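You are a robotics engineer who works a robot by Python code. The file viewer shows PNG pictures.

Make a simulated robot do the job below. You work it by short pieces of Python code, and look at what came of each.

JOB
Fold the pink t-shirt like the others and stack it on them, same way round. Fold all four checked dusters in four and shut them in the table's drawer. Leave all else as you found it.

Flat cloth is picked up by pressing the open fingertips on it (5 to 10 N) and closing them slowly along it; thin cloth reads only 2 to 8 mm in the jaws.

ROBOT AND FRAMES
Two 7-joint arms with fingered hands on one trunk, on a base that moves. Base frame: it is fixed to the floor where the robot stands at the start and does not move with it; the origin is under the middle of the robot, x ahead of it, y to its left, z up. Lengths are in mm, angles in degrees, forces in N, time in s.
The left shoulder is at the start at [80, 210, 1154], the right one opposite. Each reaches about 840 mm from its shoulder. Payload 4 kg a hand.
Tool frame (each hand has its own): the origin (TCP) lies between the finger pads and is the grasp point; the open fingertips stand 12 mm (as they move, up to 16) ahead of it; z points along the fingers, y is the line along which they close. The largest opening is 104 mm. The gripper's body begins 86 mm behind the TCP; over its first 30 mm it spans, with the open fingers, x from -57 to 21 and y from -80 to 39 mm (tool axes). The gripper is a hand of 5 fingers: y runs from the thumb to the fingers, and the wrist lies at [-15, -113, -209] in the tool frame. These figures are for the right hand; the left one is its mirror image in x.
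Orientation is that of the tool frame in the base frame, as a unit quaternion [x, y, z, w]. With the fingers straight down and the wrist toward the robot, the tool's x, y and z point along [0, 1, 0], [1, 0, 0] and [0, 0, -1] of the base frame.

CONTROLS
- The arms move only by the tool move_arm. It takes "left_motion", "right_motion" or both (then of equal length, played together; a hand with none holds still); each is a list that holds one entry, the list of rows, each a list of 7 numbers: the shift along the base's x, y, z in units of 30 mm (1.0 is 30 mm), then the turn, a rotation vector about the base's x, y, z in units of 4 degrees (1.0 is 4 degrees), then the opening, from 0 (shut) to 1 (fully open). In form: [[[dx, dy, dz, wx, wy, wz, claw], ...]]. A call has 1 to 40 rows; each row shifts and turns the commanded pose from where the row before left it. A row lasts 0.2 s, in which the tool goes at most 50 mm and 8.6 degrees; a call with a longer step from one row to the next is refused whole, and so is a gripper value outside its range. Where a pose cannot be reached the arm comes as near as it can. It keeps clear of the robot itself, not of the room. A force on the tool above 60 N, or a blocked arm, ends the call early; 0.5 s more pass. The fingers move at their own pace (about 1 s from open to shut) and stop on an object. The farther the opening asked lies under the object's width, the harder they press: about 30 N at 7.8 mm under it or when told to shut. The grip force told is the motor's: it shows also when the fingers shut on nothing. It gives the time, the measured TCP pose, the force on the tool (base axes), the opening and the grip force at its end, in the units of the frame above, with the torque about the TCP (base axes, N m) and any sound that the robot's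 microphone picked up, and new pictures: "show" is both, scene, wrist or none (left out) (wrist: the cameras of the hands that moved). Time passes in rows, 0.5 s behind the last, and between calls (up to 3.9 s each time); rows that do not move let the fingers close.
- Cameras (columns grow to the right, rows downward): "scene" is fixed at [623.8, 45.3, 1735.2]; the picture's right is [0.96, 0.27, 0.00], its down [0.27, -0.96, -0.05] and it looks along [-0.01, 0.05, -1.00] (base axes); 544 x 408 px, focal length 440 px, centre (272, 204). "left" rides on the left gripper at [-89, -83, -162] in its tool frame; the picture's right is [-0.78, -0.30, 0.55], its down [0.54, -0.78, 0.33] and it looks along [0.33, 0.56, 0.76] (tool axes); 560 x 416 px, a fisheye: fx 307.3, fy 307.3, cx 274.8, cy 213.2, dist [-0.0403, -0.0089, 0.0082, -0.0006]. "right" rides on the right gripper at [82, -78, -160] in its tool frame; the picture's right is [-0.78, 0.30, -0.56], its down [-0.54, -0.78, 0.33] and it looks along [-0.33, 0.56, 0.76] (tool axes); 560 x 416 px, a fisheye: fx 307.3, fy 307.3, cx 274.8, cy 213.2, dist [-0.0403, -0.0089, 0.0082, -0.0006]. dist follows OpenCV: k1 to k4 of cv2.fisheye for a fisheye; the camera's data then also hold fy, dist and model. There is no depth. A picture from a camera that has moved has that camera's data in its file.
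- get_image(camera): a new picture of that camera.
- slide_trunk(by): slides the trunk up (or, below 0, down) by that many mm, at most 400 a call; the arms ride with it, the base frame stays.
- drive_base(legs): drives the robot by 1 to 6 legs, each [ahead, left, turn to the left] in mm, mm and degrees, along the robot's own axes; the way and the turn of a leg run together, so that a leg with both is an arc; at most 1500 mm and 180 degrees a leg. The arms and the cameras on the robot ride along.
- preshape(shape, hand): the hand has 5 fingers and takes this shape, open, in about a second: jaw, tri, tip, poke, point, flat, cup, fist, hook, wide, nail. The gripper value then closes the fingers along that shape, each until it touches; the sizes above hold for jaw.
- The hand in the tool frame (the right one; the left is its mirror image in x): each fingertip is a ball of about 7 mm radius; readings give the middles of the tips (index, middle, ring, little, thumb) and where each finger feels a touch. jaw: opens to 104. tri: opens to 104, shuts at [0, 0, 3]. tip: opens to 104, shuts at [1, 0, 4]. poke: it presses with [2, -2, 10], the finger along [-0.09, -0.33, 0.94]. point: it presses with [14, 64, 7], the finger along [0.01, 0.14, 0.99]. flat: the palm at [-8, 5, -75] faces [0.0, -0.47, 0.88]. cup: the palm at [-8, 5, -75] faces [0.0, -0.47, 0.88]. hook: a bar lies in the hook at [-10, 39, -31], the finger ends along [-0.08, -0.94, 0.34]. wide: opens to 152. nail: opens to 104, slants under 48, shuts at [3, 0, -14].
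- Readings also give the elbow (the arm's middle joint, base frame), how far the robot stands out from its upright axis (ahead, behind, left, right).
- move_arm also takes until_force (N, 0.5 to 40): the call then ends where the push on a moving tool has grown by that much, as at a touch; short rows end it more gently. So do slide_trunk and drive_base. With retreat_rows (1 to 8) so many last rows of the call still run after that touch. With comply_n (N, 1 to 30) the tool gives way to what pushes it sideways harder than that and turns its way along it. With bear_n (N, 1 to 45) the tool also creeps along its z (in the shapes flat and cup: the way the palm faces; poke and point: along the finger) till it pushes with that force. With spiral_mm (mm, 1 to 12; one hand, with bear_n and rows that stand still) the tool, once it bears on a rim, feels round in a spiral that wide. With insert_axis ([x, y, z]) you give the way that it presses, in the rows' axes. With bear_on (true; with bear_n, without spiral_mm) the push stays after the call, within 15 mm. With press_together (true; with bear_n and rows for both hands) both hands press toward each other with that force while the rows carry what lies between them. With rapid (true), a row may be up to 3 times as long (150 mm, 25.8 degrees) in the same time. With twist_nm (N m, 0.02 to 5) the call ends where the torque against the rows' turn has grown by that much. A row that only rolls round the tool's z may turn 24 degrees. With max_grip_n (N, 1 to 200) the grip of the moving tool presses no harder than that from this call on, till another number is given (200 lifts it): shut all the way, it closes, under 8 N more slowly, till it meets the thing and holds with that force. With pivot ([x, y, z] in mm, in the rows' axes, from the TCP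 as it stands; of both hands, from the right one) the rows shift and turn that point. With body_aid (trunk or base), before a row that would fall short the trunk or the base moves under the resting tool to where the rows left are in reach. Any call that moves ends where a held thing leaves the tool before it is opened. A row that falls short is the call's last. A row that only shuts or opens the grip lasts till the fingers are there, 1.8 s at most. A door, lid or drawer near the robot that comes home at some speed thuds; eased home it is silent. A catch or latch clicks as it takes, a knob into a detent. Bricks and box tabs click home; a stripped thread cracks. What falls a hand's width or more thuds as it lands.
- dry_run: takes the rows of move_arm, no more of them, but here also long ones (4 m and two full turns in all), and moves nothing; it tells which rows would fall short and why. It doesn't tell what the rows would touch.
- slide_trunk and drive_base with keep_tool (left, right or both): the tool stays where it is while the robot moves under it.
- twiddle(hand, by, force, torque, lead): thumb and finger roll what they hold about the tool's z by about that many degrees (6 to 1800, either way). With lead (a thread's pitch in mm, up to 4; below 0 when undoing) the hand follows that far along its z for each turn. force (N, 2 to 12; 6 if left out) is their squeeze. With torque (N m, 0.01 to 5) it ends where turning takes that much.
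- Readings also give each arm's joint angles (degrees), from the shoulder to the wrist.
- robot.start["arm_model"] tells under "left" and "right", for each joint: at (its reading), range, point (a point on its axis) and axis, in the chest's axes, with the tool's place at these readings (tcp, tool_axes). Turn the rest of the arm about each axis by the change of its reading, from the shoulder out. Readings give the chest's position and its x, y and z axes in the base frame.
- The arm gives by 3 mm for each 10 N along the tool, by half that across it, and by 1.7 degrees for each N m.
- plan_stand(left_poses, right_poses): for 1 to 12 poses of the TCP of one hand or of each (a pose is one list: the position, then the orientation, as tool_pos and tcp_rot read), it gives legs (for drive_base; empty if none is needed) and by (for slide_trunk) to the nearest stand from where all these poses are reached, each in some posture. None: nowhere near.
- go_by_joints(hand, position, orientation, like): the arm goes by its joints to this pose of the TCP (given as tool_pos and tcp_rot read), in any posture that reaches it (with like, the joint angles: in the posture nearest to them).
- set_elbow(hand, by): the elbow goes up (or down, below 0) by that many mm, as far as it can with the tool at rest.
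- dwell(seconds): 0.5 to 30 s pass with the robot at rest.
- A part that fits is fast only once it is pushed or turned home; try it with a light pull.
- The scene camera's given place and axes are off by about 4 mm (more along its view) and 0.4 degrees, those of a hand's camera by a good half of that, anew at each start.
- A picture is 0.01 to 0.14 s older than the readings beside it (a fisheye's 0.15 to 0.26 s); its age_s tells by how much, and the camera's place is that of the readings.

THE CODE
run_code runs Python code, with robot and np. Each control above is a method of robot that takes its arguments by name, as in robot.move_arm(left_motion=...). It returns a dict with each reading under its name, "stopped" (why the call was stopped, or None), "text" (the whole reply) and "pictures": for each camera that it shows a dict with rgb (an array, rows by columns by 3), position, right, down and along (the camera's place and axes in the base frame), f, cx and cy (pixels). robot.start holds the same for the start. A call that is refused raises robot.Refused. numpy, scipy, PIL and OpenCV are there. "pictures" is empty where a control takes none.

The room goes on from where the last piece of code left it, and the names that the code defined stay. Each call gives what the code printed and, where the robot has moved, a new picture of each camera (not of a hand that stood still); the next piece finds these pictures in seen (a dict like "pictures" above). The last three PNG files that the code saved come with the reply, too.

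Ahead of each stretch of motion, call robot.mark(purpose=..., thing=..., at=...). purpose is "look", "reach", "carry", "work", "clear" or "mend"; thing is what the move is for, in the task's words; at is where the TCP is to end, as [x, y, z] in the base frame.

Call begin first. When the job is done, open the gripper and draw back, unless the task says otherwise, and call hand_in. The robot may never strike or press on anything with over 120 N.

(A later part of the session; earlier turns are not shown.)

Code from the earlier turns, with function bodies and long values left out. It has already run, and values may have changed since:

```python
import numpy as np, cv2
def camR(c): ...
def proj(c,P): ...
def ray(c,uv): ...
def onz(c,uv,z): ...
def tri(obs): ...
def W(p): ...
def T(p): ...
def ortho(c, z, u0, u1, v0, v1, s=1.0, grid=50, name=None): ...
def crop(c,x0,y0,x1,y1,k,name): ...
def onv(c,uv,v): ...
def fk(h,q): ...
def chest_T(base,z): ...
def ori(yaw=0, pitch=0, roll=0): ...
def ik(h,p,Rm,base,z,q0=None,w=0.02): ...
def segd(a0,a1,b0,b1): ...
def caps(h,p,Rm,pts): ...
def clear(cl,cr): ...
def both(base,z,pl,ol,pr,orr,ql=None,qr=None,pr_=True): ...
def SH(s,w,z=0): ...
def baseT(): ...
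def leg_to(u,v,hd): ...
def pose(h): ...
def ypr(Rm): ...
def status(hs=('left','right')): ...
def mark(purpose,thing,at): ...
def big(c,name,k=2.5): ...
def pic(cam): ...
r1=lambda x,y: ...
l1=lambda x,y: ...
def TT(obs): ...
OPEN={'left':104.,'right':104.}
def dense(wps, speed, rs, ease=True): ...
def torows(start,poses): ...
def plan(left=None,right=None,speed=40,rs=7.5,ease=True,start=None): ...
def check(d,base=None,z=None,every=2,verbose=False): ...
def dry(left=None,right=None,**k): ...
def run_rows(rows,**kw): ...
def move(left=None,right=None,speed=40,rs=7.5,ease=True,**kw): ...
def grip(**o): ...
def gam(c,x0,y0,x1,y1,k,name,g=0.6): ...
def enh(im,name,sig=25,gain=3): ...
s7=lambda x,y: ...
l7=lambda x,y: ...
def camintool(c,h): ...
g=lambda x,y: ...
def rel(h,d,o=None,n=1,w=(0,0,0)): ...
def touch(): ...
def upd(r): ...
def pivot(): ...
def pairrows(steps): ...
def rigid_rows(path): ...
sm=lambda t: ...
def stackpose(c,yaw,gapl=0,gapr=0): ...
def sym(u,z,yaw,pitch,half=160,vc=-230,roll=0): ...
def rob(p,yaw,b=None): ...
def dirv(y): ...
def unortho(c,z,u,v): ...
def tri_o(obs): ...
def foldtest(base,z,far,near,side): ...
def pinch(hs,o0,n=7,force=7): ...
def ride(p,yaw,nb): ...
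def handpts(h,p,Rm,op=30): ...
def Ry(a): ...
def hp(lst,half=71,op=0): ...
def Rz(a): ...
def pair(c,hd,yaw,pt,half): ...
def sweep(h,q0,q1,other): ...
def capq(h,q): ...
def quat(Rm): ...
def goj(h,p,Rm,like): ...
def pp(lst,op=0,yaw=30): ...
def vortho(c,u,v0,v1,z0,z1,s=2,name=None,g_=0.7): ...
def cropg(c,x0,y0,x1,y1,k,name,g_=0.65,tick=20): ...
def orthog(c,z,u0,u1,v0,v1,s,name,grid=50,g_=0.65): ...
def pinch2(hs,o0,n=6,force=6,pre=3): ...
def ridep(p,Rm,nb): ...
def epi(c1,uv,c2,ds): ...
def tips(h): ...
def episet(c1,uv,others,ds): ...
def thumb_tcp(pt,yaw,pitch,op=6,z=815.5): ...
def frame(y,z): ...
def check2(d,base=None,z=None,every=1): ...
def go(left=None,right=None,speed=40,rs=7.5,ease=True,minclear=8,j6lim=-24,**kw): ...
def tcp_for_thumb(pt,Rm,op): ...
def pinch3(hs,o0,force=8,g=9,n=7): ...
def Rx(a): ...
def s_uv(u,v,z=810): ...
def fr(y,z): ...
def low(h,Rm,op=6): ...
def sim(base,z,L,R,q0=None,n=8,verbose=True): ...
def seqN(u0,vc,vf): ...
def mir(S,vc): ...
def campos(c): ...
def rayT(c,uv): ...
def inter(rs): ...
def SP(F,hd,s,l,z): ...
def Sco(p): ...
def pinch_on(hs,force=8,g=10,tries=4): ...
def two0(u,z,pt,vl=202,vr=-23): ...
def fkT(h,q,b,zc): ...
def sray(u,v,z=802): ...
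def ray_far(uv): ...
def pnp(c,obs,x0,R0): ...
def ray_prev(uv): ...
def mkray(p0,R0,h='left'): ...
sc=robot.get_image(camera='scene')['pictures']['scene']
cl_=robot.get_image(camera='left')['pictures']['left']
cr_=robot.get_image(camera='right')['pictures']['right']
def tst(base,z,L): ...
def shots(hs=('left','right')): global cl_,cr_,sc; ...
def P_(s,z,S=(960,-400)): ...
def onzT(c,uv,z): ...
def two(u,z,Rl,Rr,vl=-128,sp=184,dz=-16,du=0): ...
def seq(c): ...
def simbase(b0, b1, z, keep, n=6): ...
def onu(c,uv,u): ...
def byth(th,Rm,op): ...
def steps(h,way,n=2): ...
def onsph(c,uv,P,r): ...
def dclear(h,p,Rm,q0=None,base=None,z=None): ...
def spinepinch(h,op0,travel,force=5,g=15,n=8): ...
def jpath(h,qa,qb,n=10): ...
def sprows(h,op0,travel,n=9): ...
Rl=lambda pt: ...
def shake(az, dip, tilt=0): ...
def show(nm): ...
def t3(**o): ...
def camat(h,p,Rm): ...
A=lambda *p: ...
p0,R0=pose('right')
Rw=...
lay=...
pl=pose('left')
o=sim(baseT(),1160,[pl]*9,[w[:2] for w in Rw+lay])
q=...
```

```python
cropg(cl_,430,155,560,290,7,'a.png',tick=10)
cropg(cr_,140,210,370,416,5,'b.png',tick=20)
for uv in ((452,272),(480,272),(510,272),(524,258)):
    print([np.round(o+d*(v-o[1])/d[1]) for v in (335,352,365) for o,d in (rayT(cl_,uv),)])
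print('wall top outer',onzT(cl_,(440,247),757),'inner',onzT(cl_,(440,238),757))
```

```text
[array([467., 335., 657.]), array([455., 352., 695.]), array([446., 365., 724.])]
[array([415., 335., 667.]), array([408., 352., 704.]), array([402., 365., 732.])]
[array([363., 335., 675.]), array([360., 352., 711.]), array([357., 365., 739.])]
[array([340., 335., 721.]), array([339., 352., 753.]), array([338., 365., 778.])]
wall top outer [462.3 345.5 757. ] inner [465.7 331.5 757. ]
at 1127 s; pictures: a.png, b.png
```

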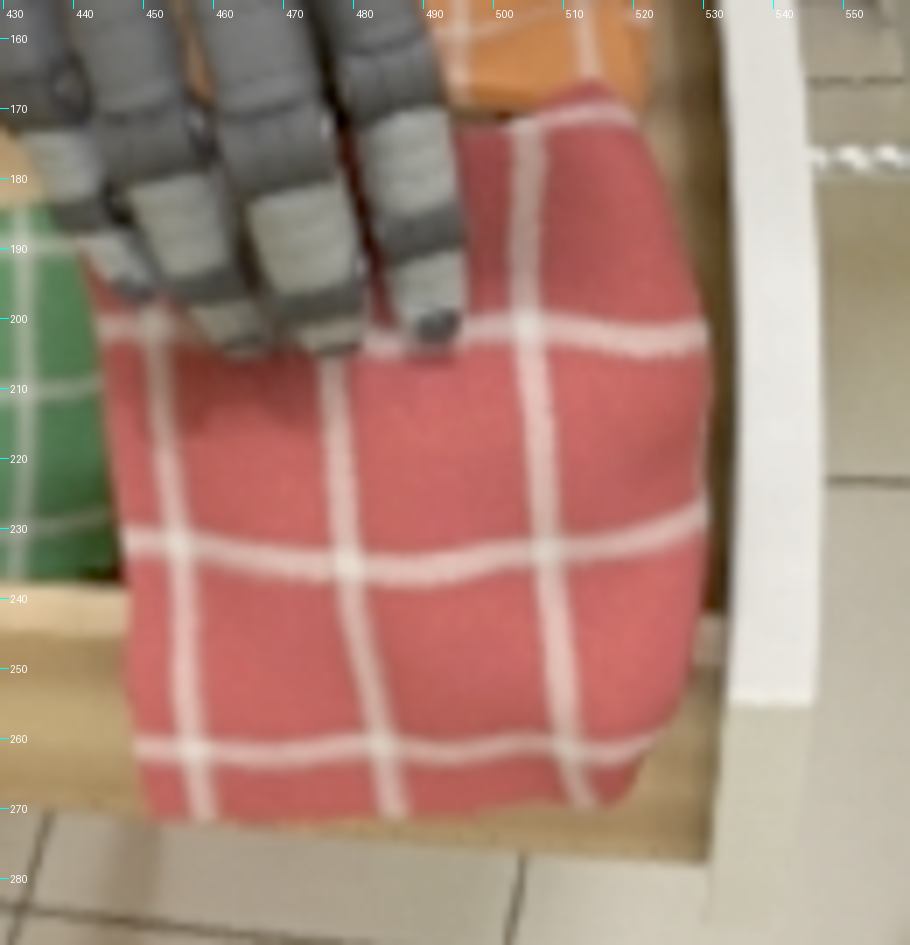

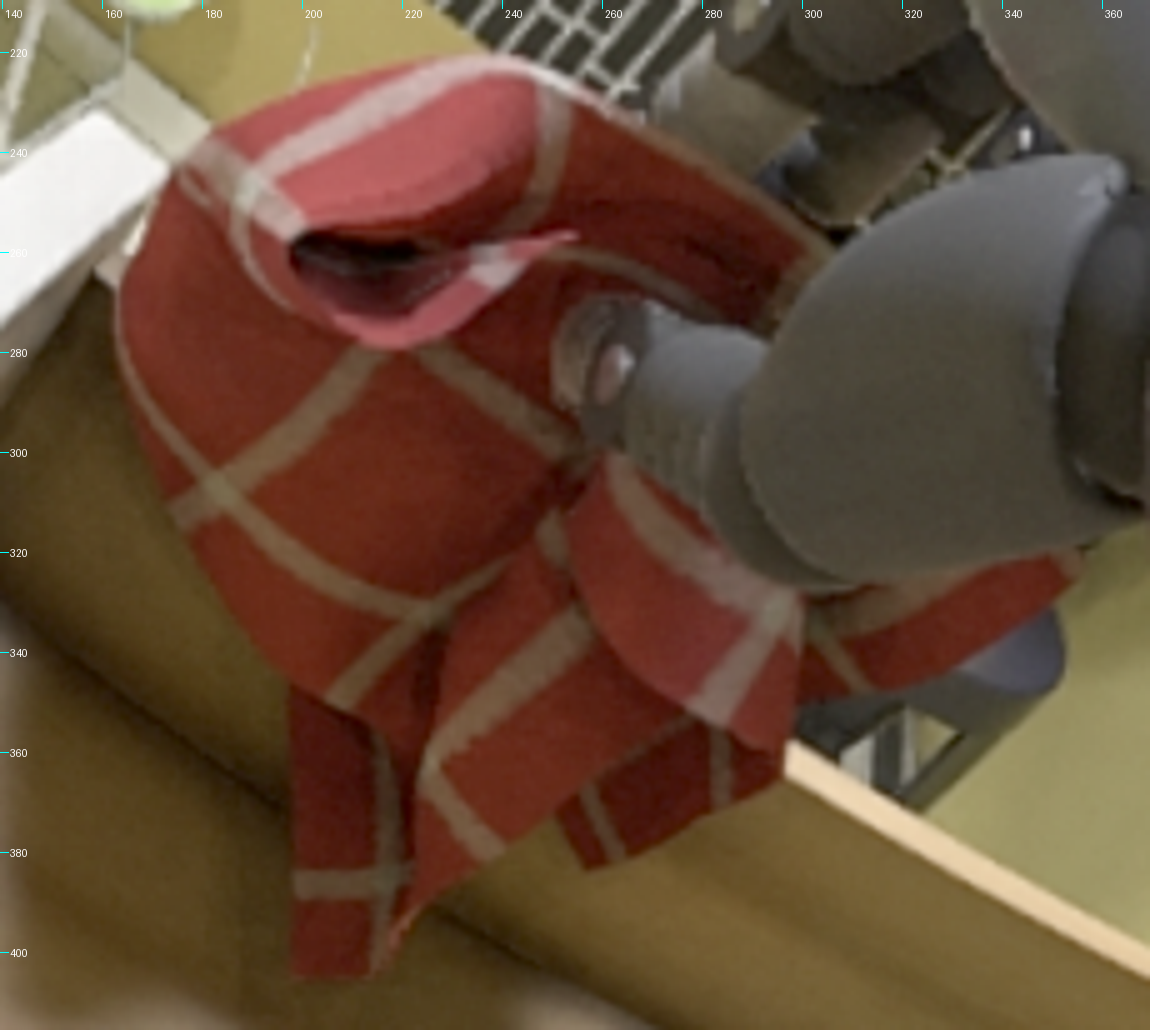

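```python
Rw=[(A(397,325,868),ori(104,35,0),0),(A(400,368,886),ori(104,32,0),0),(A(400,380,862),ori(102,33,0),0),(A(400,345,828),ori(100,37,0),0),(A(400,295,800),ori(97,39,0),0)]
mark('mend','red duster',(398,184,712))
ok=go(right=Rw,speed=18,rs=5)
status(['right']); shots()
cropg(cl_,410,130,560,290,6,'a.png',tick=10)
```

```text
rows 14 clear (99, ('fing', 'hand'), 6) j6max {'right': -75} err 0 shelf top 0 umax 519 vmin -67 zlow 1000000000 {'right': [6, 29, -24, 60, 88, -81, -91]}
  >> right joints allow a turn about the tool's z of: [240.0, -100.0] | stops so far: 1
t 1130.1 stopped None base [-53.3 224.8   0.5] chest z 1160.6
  right [399.5 294.1 800.1] ypr [97.  38.6  0.1] w 1.3 g 16.8 F [-0.5  1.2 -0.4] q [  7  28 -25  62  87 -82 -90] elb [150.6  -5.3 886. ]
at 1130 s; pictures: scene, right, l.png, r.png, a.png
```

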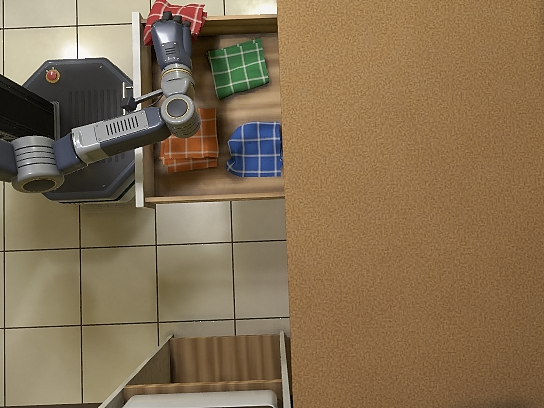

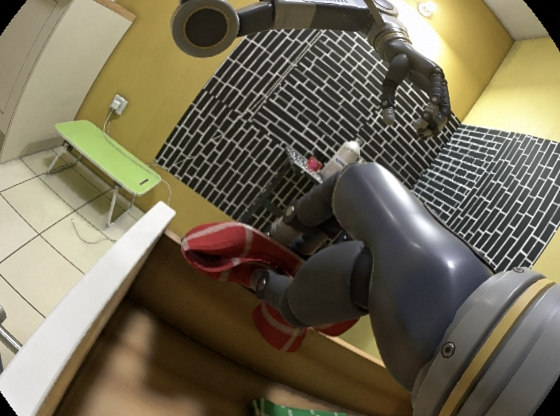

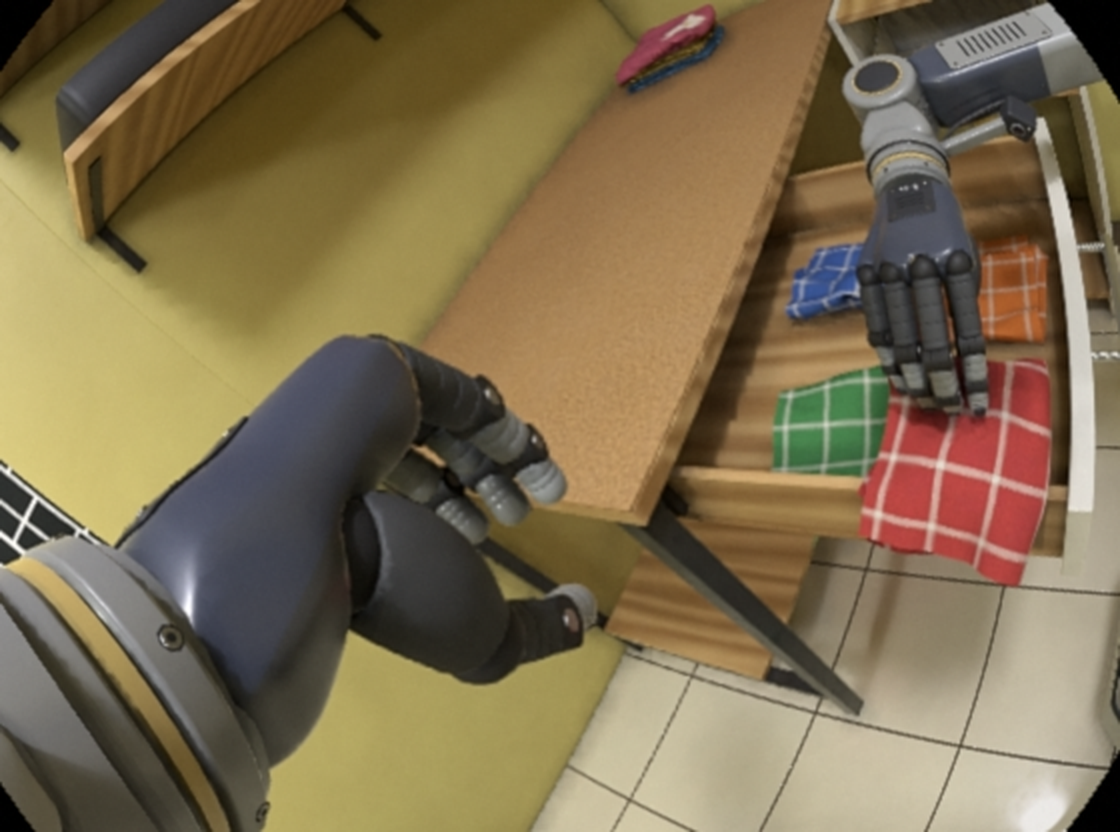

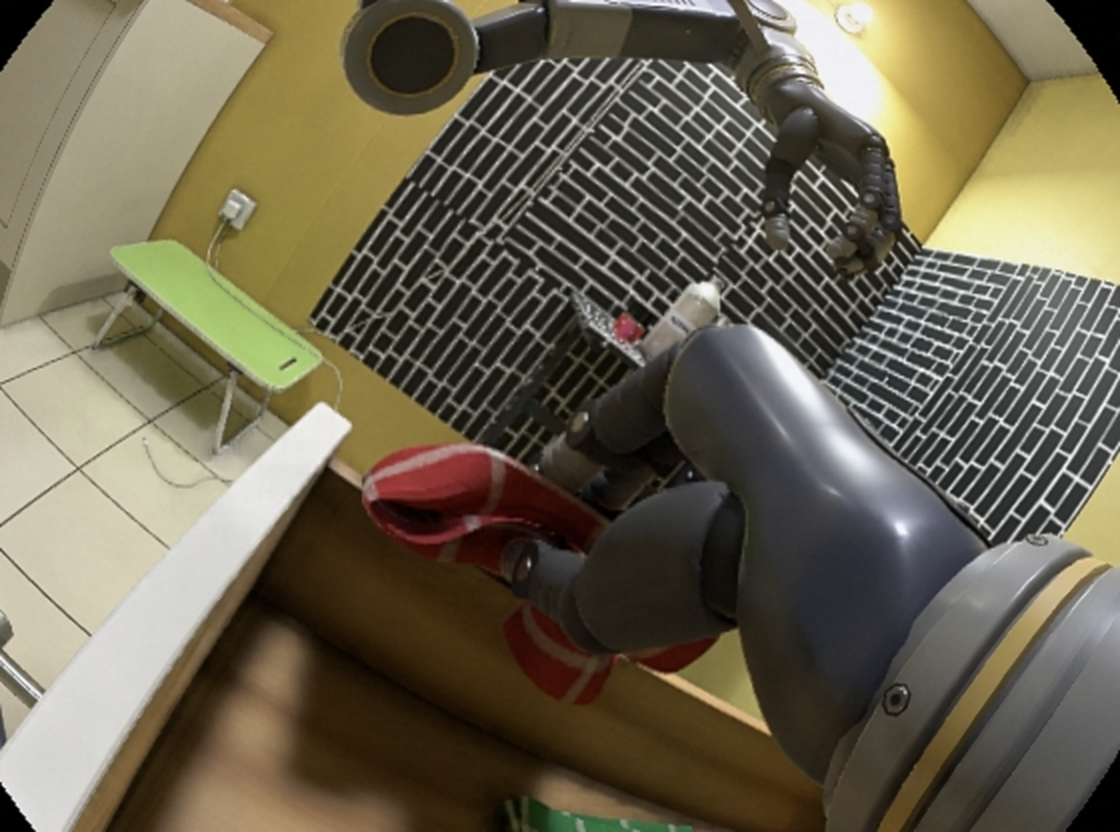

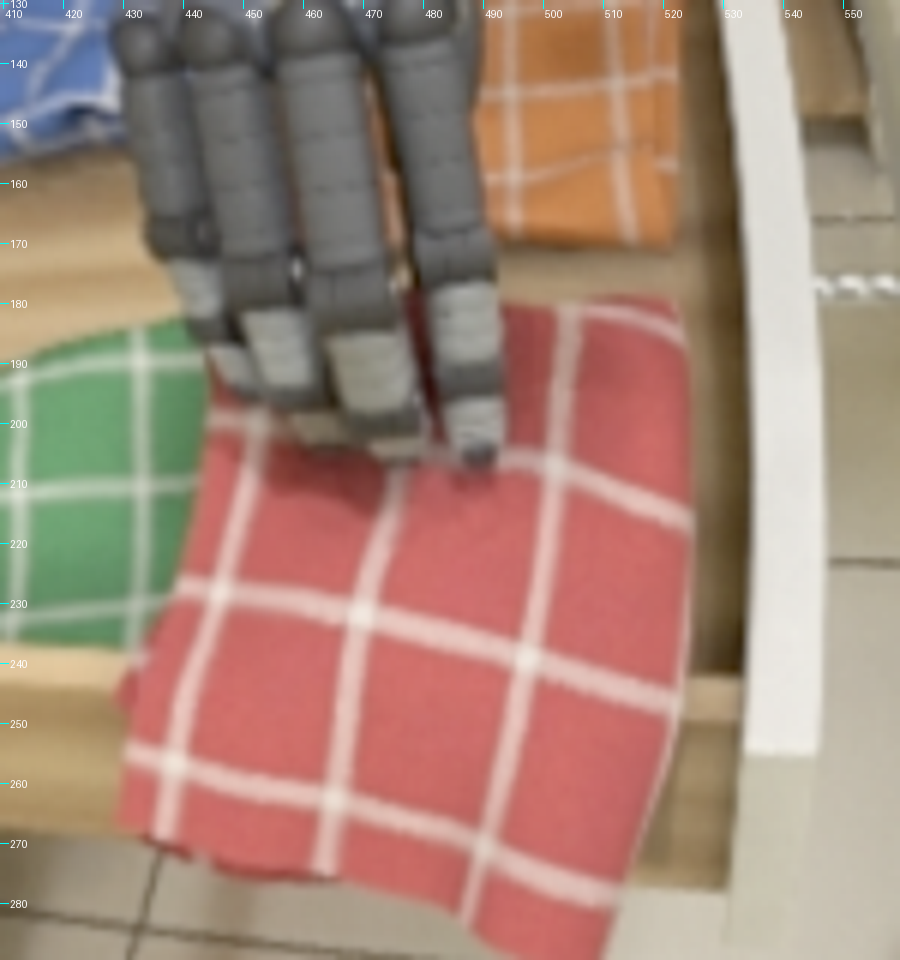

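```python
Rw=[(A(398,255,772),ori(98,38,0),0),(A(396,222,742),ori(98,35,0),0),(A(395,200,721),ori(97,31,0),0),(A(394,180,712),ori(96,29,0),0)]
mark('carry','red duster',Rw[-1][0])
ok=go(right=Rw,speed=14,rs=5)
status(['right']); shots()
cropg(cl_,400,130,550,270,7,'a.png',tick=10)
```

```text
rows 12 clear (215, ('fing', 'hand'), 0) j6max {'right': -82} err 0 shelf top 0 umax 495 vmin -94 zlow 1000000000 {'right': [20, 26, -26, 54, 77, -89, -103]}
  >> right joints allow a turn about the tool's z of: [250.0, -90.0] | stops so far: 1
t 1132.9 stopped None base [-53.3 224.8   0.5] chest z 1160.3
  right [394.1 180.  712.1] ypr [95.9 29.3 -0. ] w 1.3 g 16.9 F [-0.3  2.8 -1.6] q [  22   25  -27   55   77  -89 -103] elb [130.  -30.2 881. ]
at 1133 s; pictures: scene, right, l.png, r.png, a.png
```

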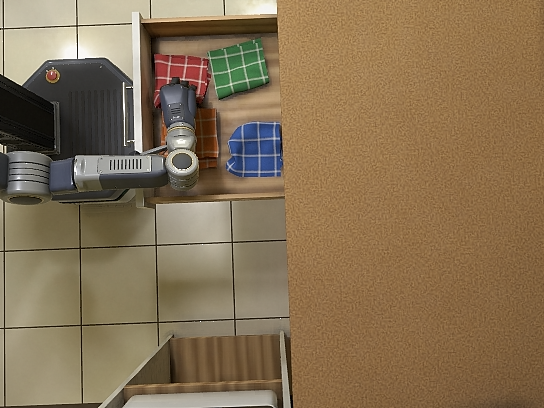

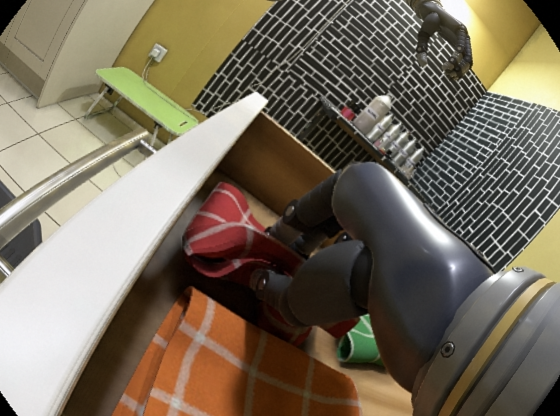

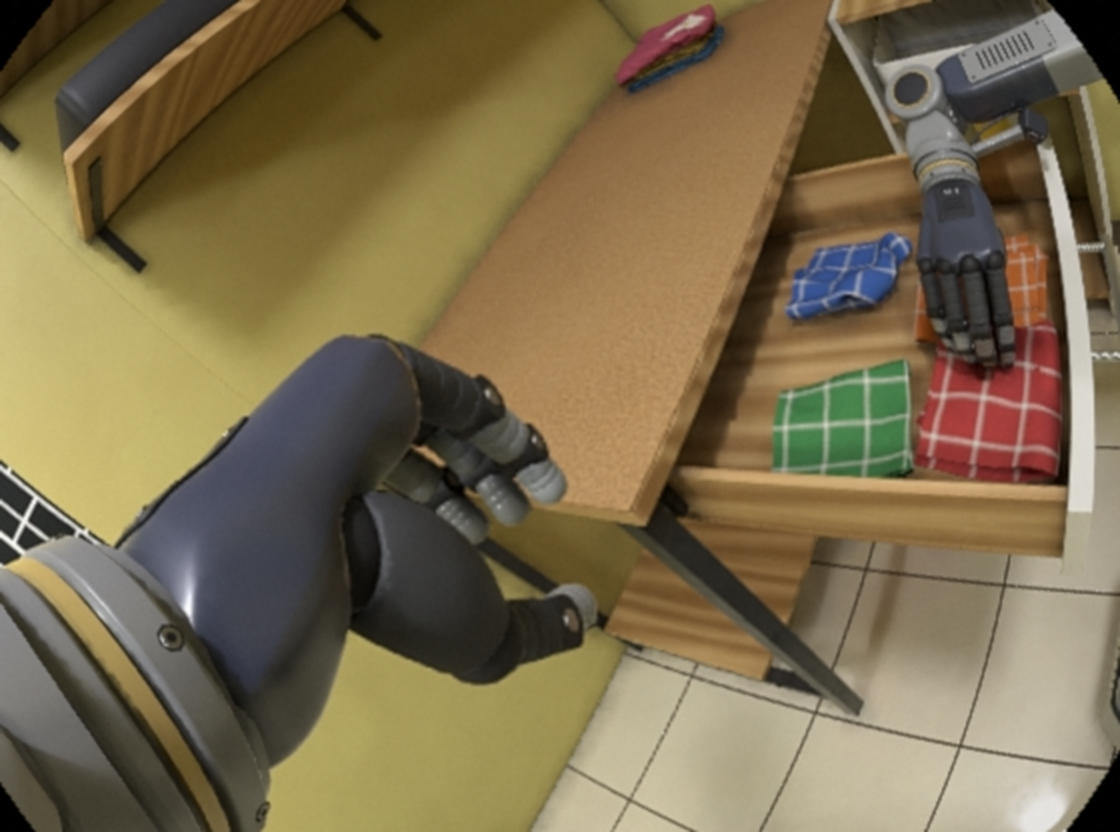

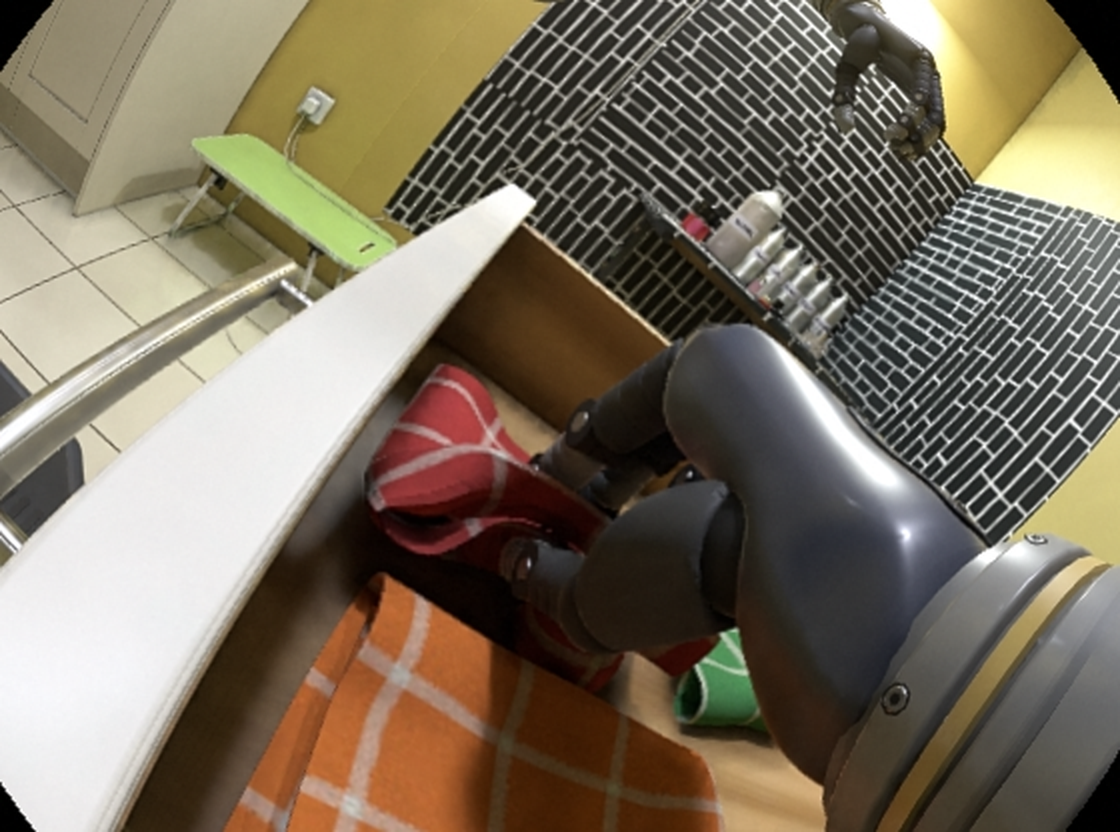

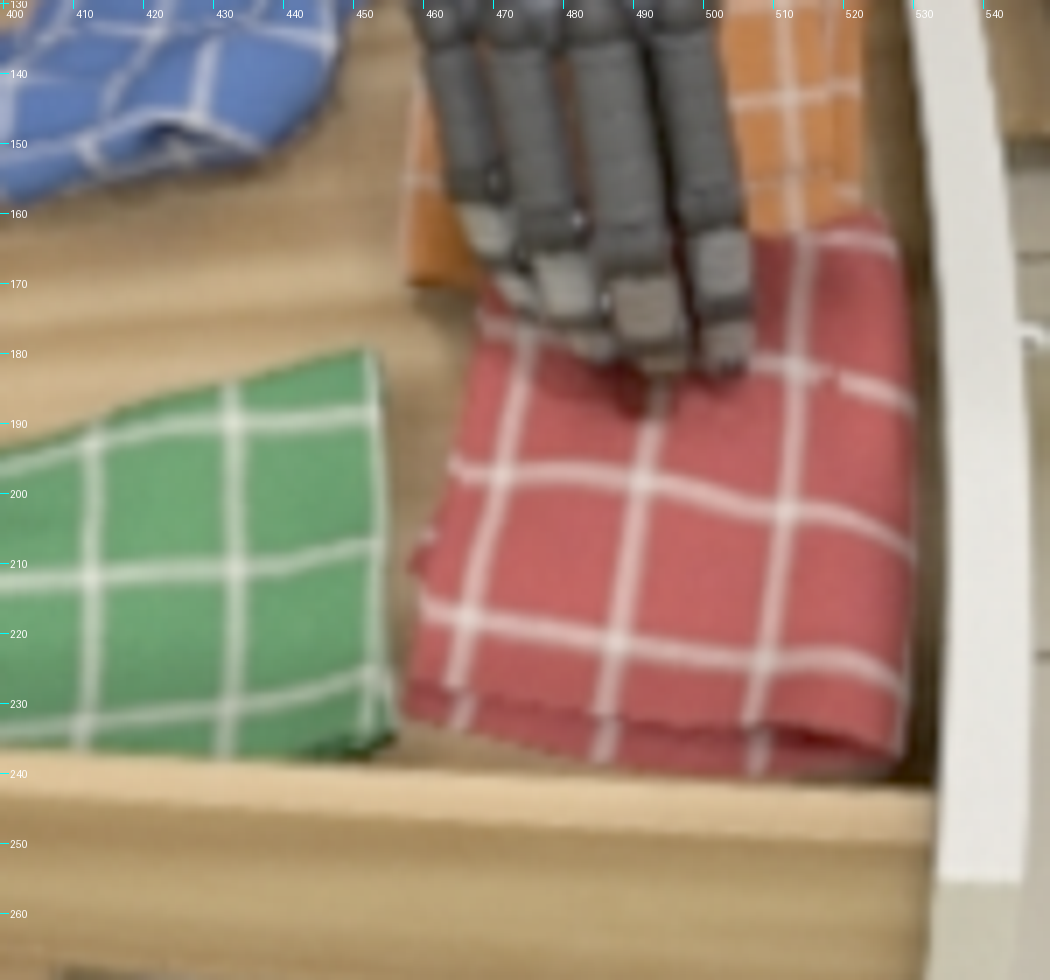

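```python
Rd=ori(96,29,0)
mark('clear','red duster',(360,90,860))
rows=steps('right',[(A(394,180,718),Rd,34)],3); rows+=[[0,0,0,0,0,0,rows[-1][6]]]
upd(robot.move_arm(right_motion=[rows],show='none')); OPEN['right']=34
ok=go(right=[(A(395,158,726),Rd,36),(A(394,138,752),ori(94,29,0),36),(A(385,115,810),ori(85,28,0),34),(A(360,90,870),ori(66,26,0),30)],speed=20,rs=6)
status(['right']); shots()
orthog(sc,692,300,700,-80,380,2.4,'a.png')
cropg(cl_,380,100,550,260,6,'b.png',tick=10)
```

```text
rows 11 clear (296, ('up', 'up'), 0) j6max {'right': -90} err 0 shelf top 0 umax 482 vmin -145 zlow 1000000000 {'right': [39, 9, -18, 106, 67, -97, -65]}
  >> right joints allow a turn about the tool's z of: [130.0, -160.0] | stops so far: 1
t 1136.8 stopped None base [-53.3 224.8   0.5] chest z 1160.3
  right [360.1  89.9 870.5] ypr [65.9 26.1 -0.3] w 30.2 g 0.1 F [-0.7  1.5 -1.9] q [ 39   9 -17 108  67 -98 -66] elb [ 46.5  -2.3 861. ]
at 1137 s; pictures: scene, right, r.png, a.png, b.png
```

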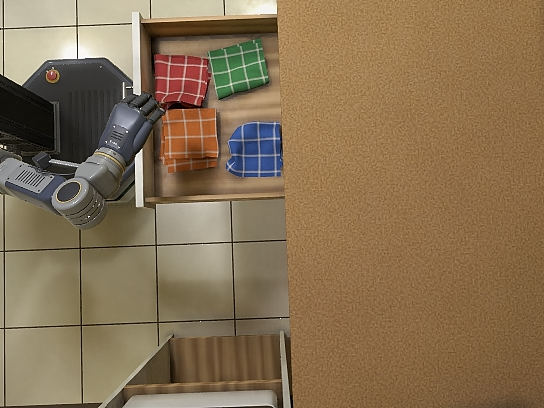

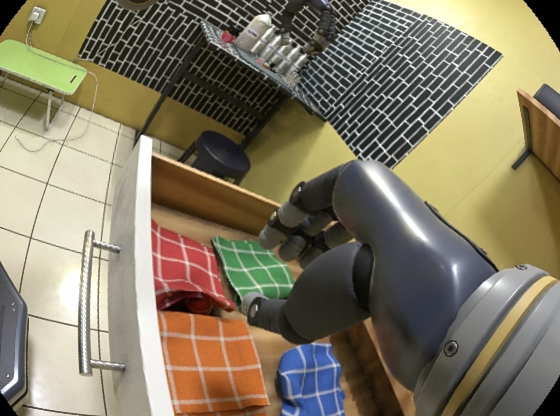

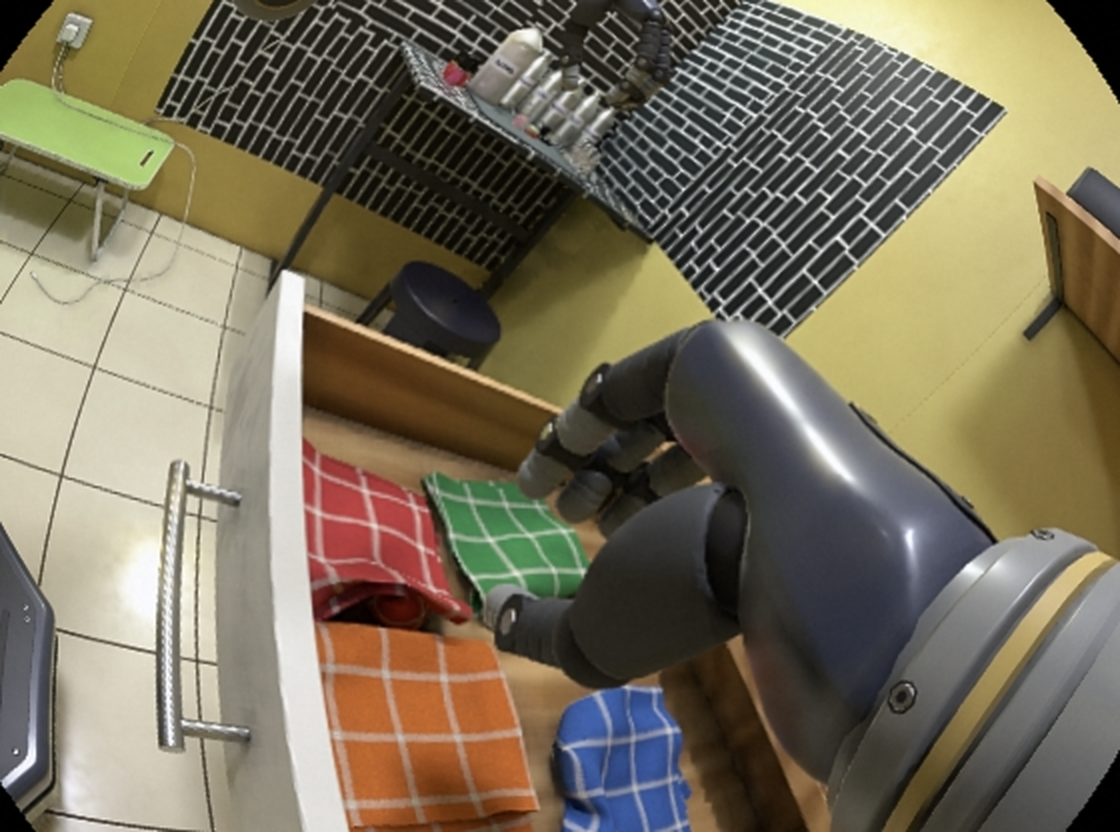

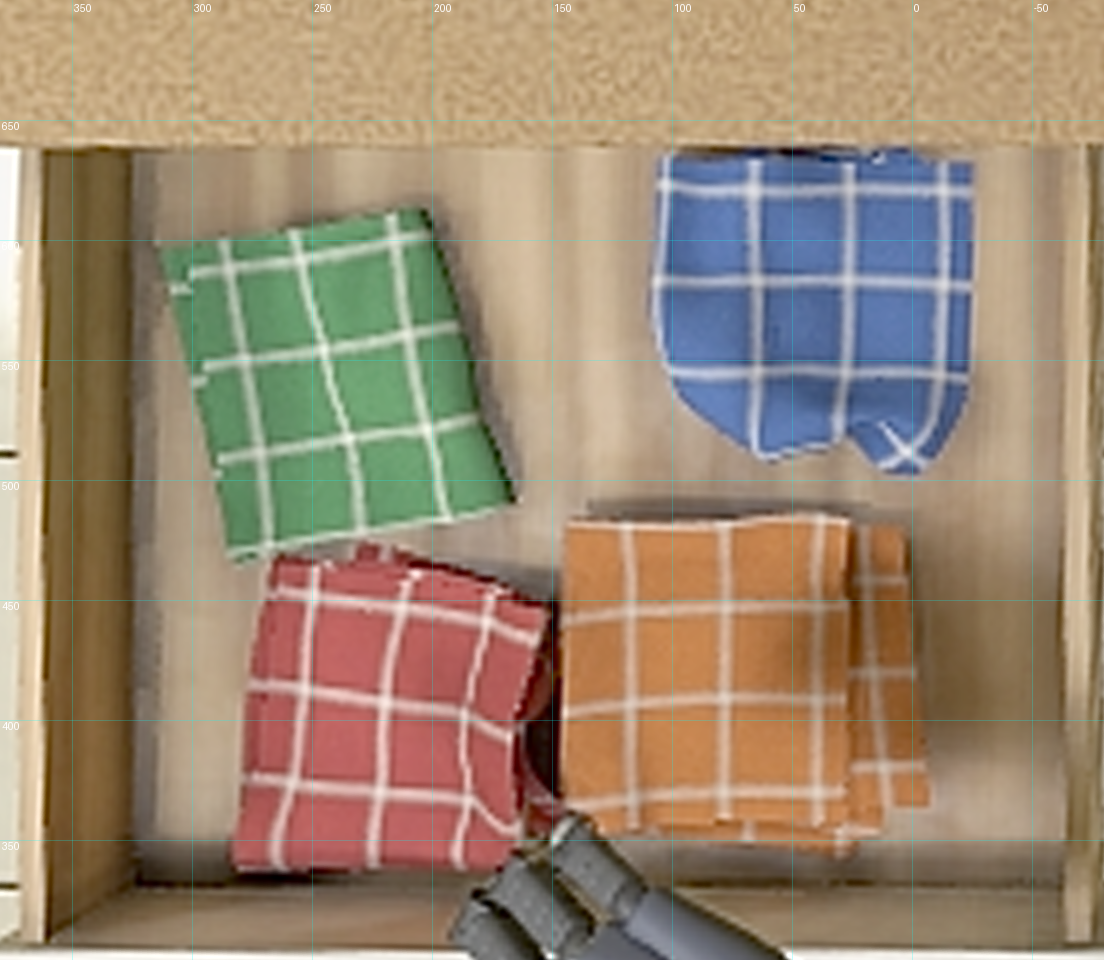

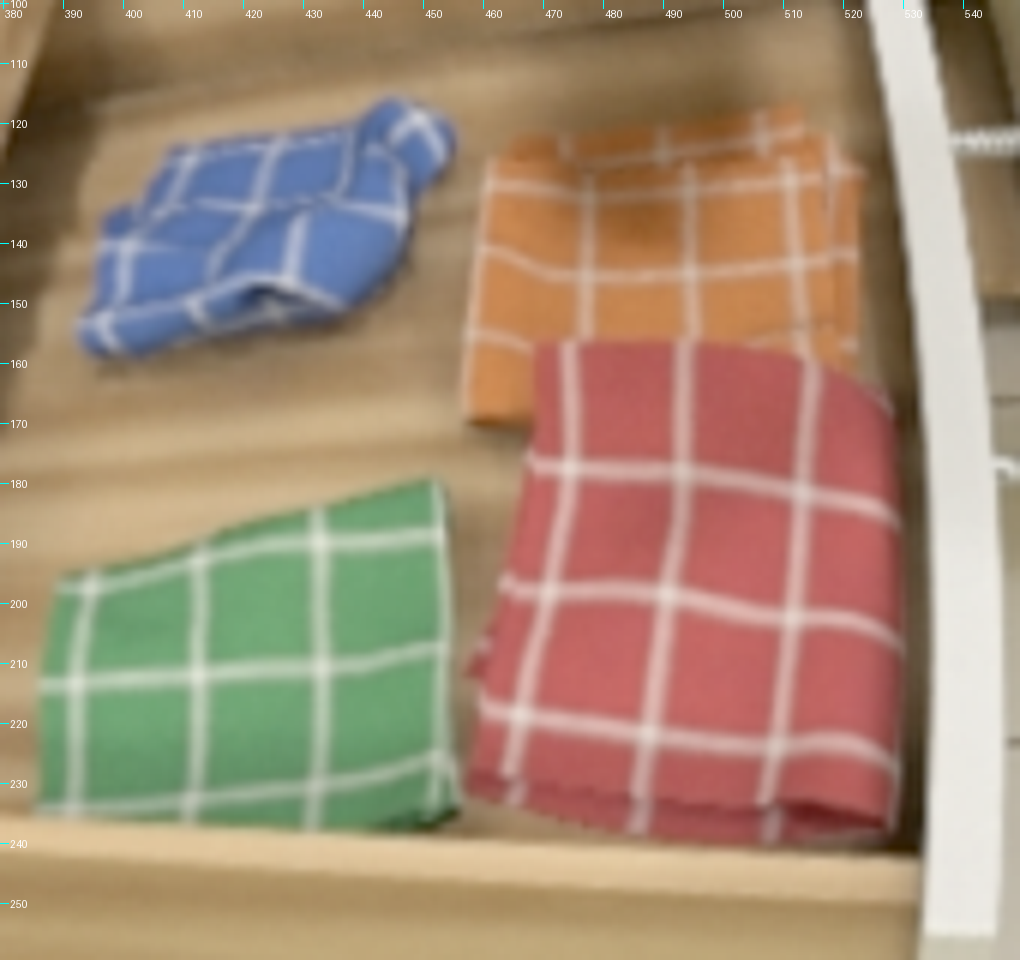

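```python
cropg(cr_,140,215,260,335,9,'a.png',tick=10)
cropg(sc,145,45,220,120,12,'b.png',tick=10)
print('edge t6',t3(r=(178,291),l=(493,157)),t3(l=(493,157),s=(183,102)))
print('edge t7',t3(r=(213,294),l=(474,157)),t3(l=(474,157),s=(199,106)))
print('s x t6',t3(l=(493,178),s=(185,92)),'s x t5',t3(l=(513,181),s=(169,92)), 'mid',t3(l=(490,199),s=(186,79)))
```

```text
edge t6 (array([390.4, 159.5, 726. ]), [12.8, 12.8]) (array([407.2, 151.4, 723.9]), [4.2, 4.2])
edge t7 (array([430. , 160. , 730.2]), [9.1, 9.1]) (array([445. , 142.4, 718.4]), [2.6, 2.6])
s x t6 (array([409.3, 181.2, 704.4]), [3.8, 3.8]) s x t5 (array([370.6, 184.5, 699.6]), [3.2, 3.2]) mid (array([412.5, 216.7, 694. ]), [1.8, 1.8])
at 1137 s; pictures: a.png, b.png
```

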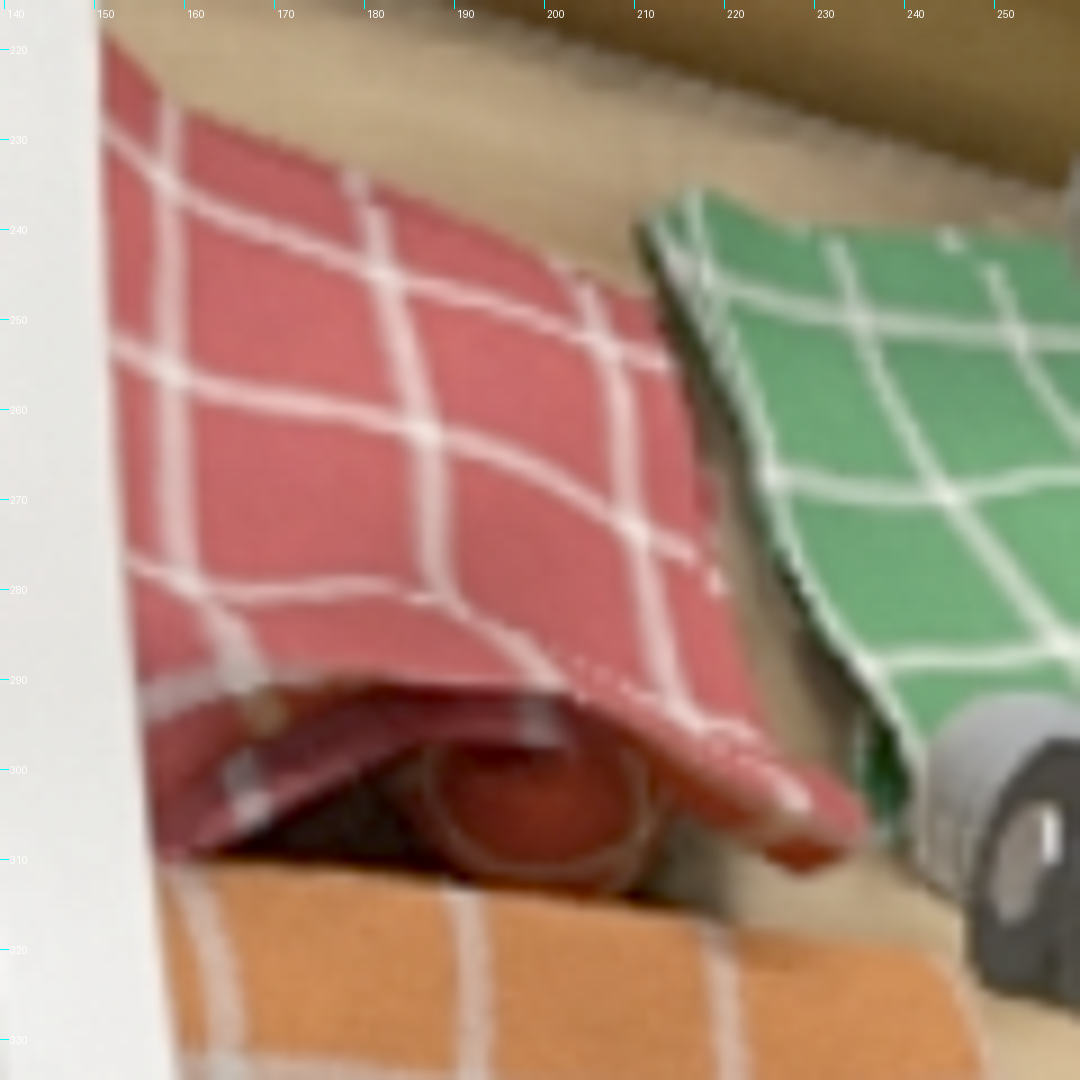

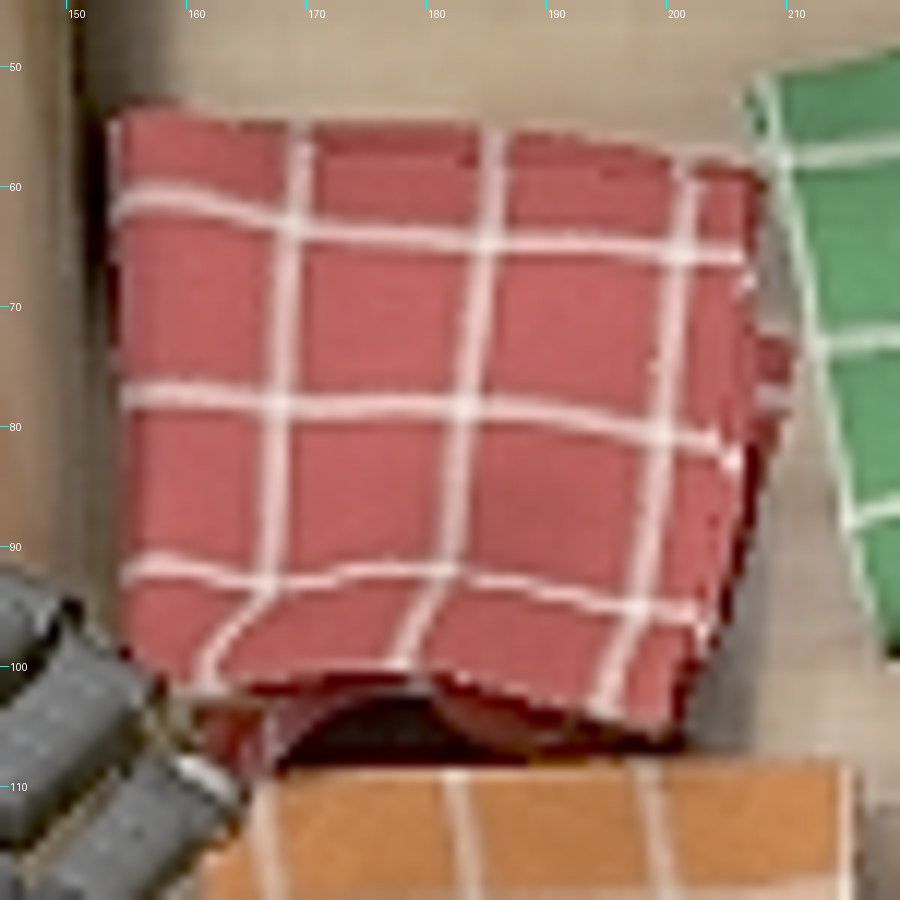

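```python
shots()
from PIL import Image
Image.fromarray(sc['rgb']).resize((1088,816)).save('sc.png')
Image.fromarray(cl_['rgb']).resize((1120,832)).save('cl.png')
Image.fromarray(cr_['rgb']).resize((1120,832)).save('cr.png')
import inspect
print(status('lr') if False else '')
print(pose('right'),baseT())
```

```text
(array([360.1,  89.9, 870.5]), array([[-0.9,  0.4,  0.2],
       [ 0.4,  0.8,  0.4],
       [-0. ,  0.4, -0.9]])) [-53.3 224.8   0.5]
at 1137 s; pictures: sc.png, cl.png, cr.png
```

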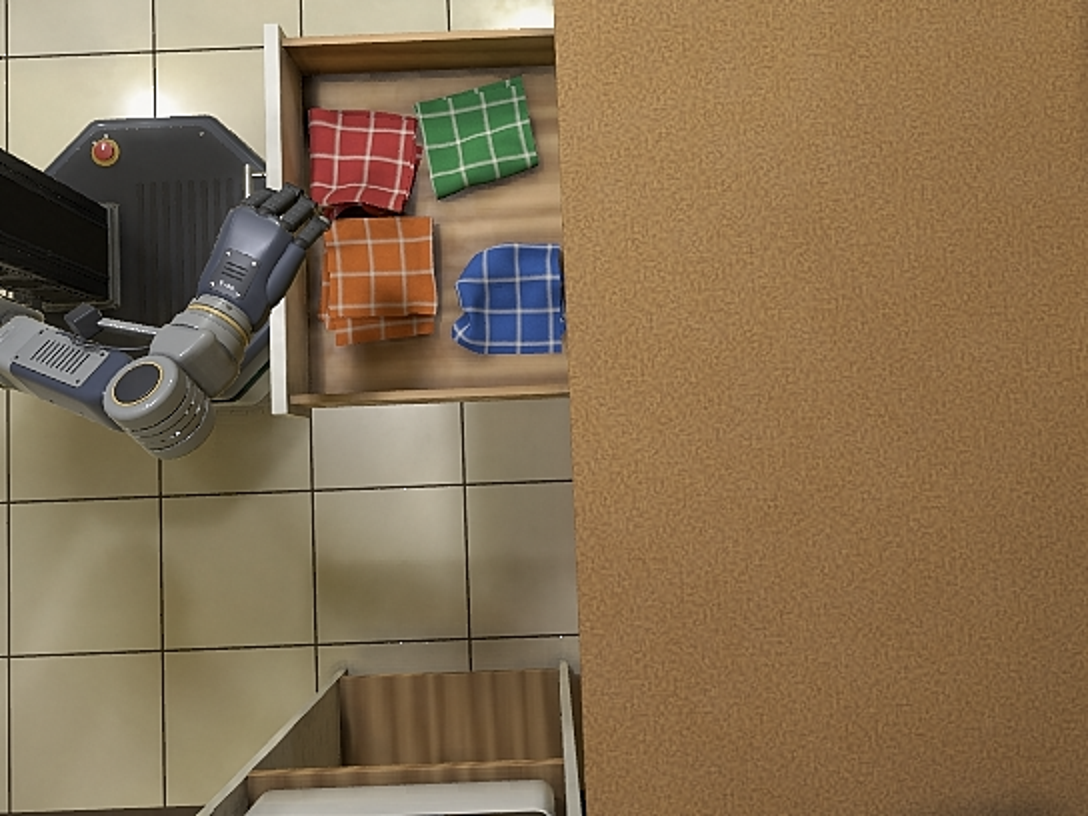

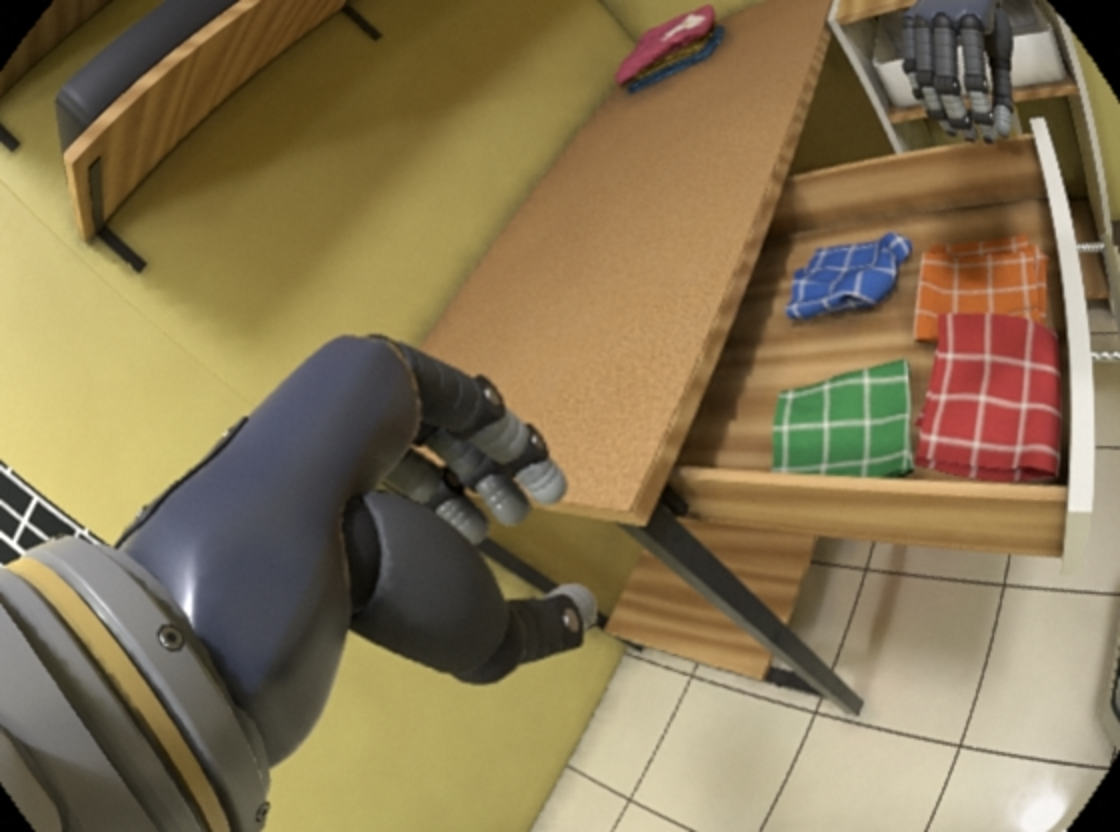

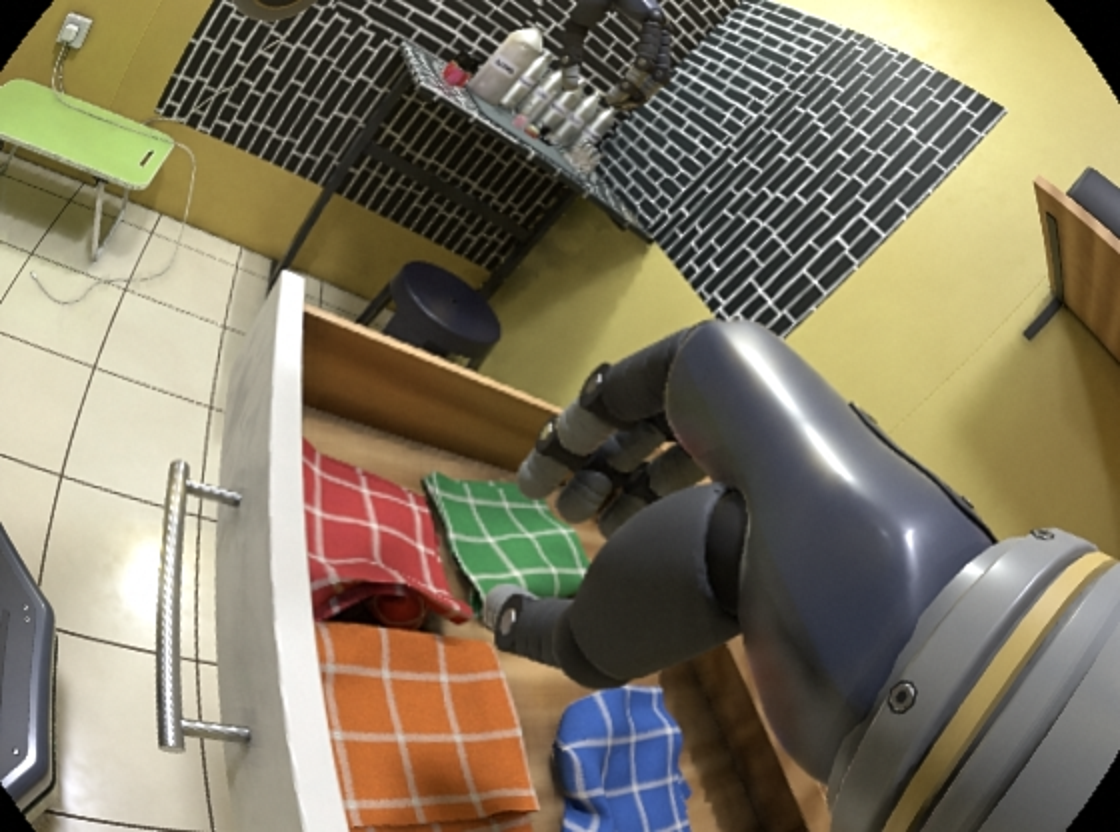

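```python
cropg(cr_,140,210,260,330,8,'c1.png')
cropg(sc,145,45,225,120,12,'c2.png')
cropg(cl_,445,145,545,250,9,'c3.png')
```

```text
at 1137 s; pictures: c1.png, c2.png, c3.png
```

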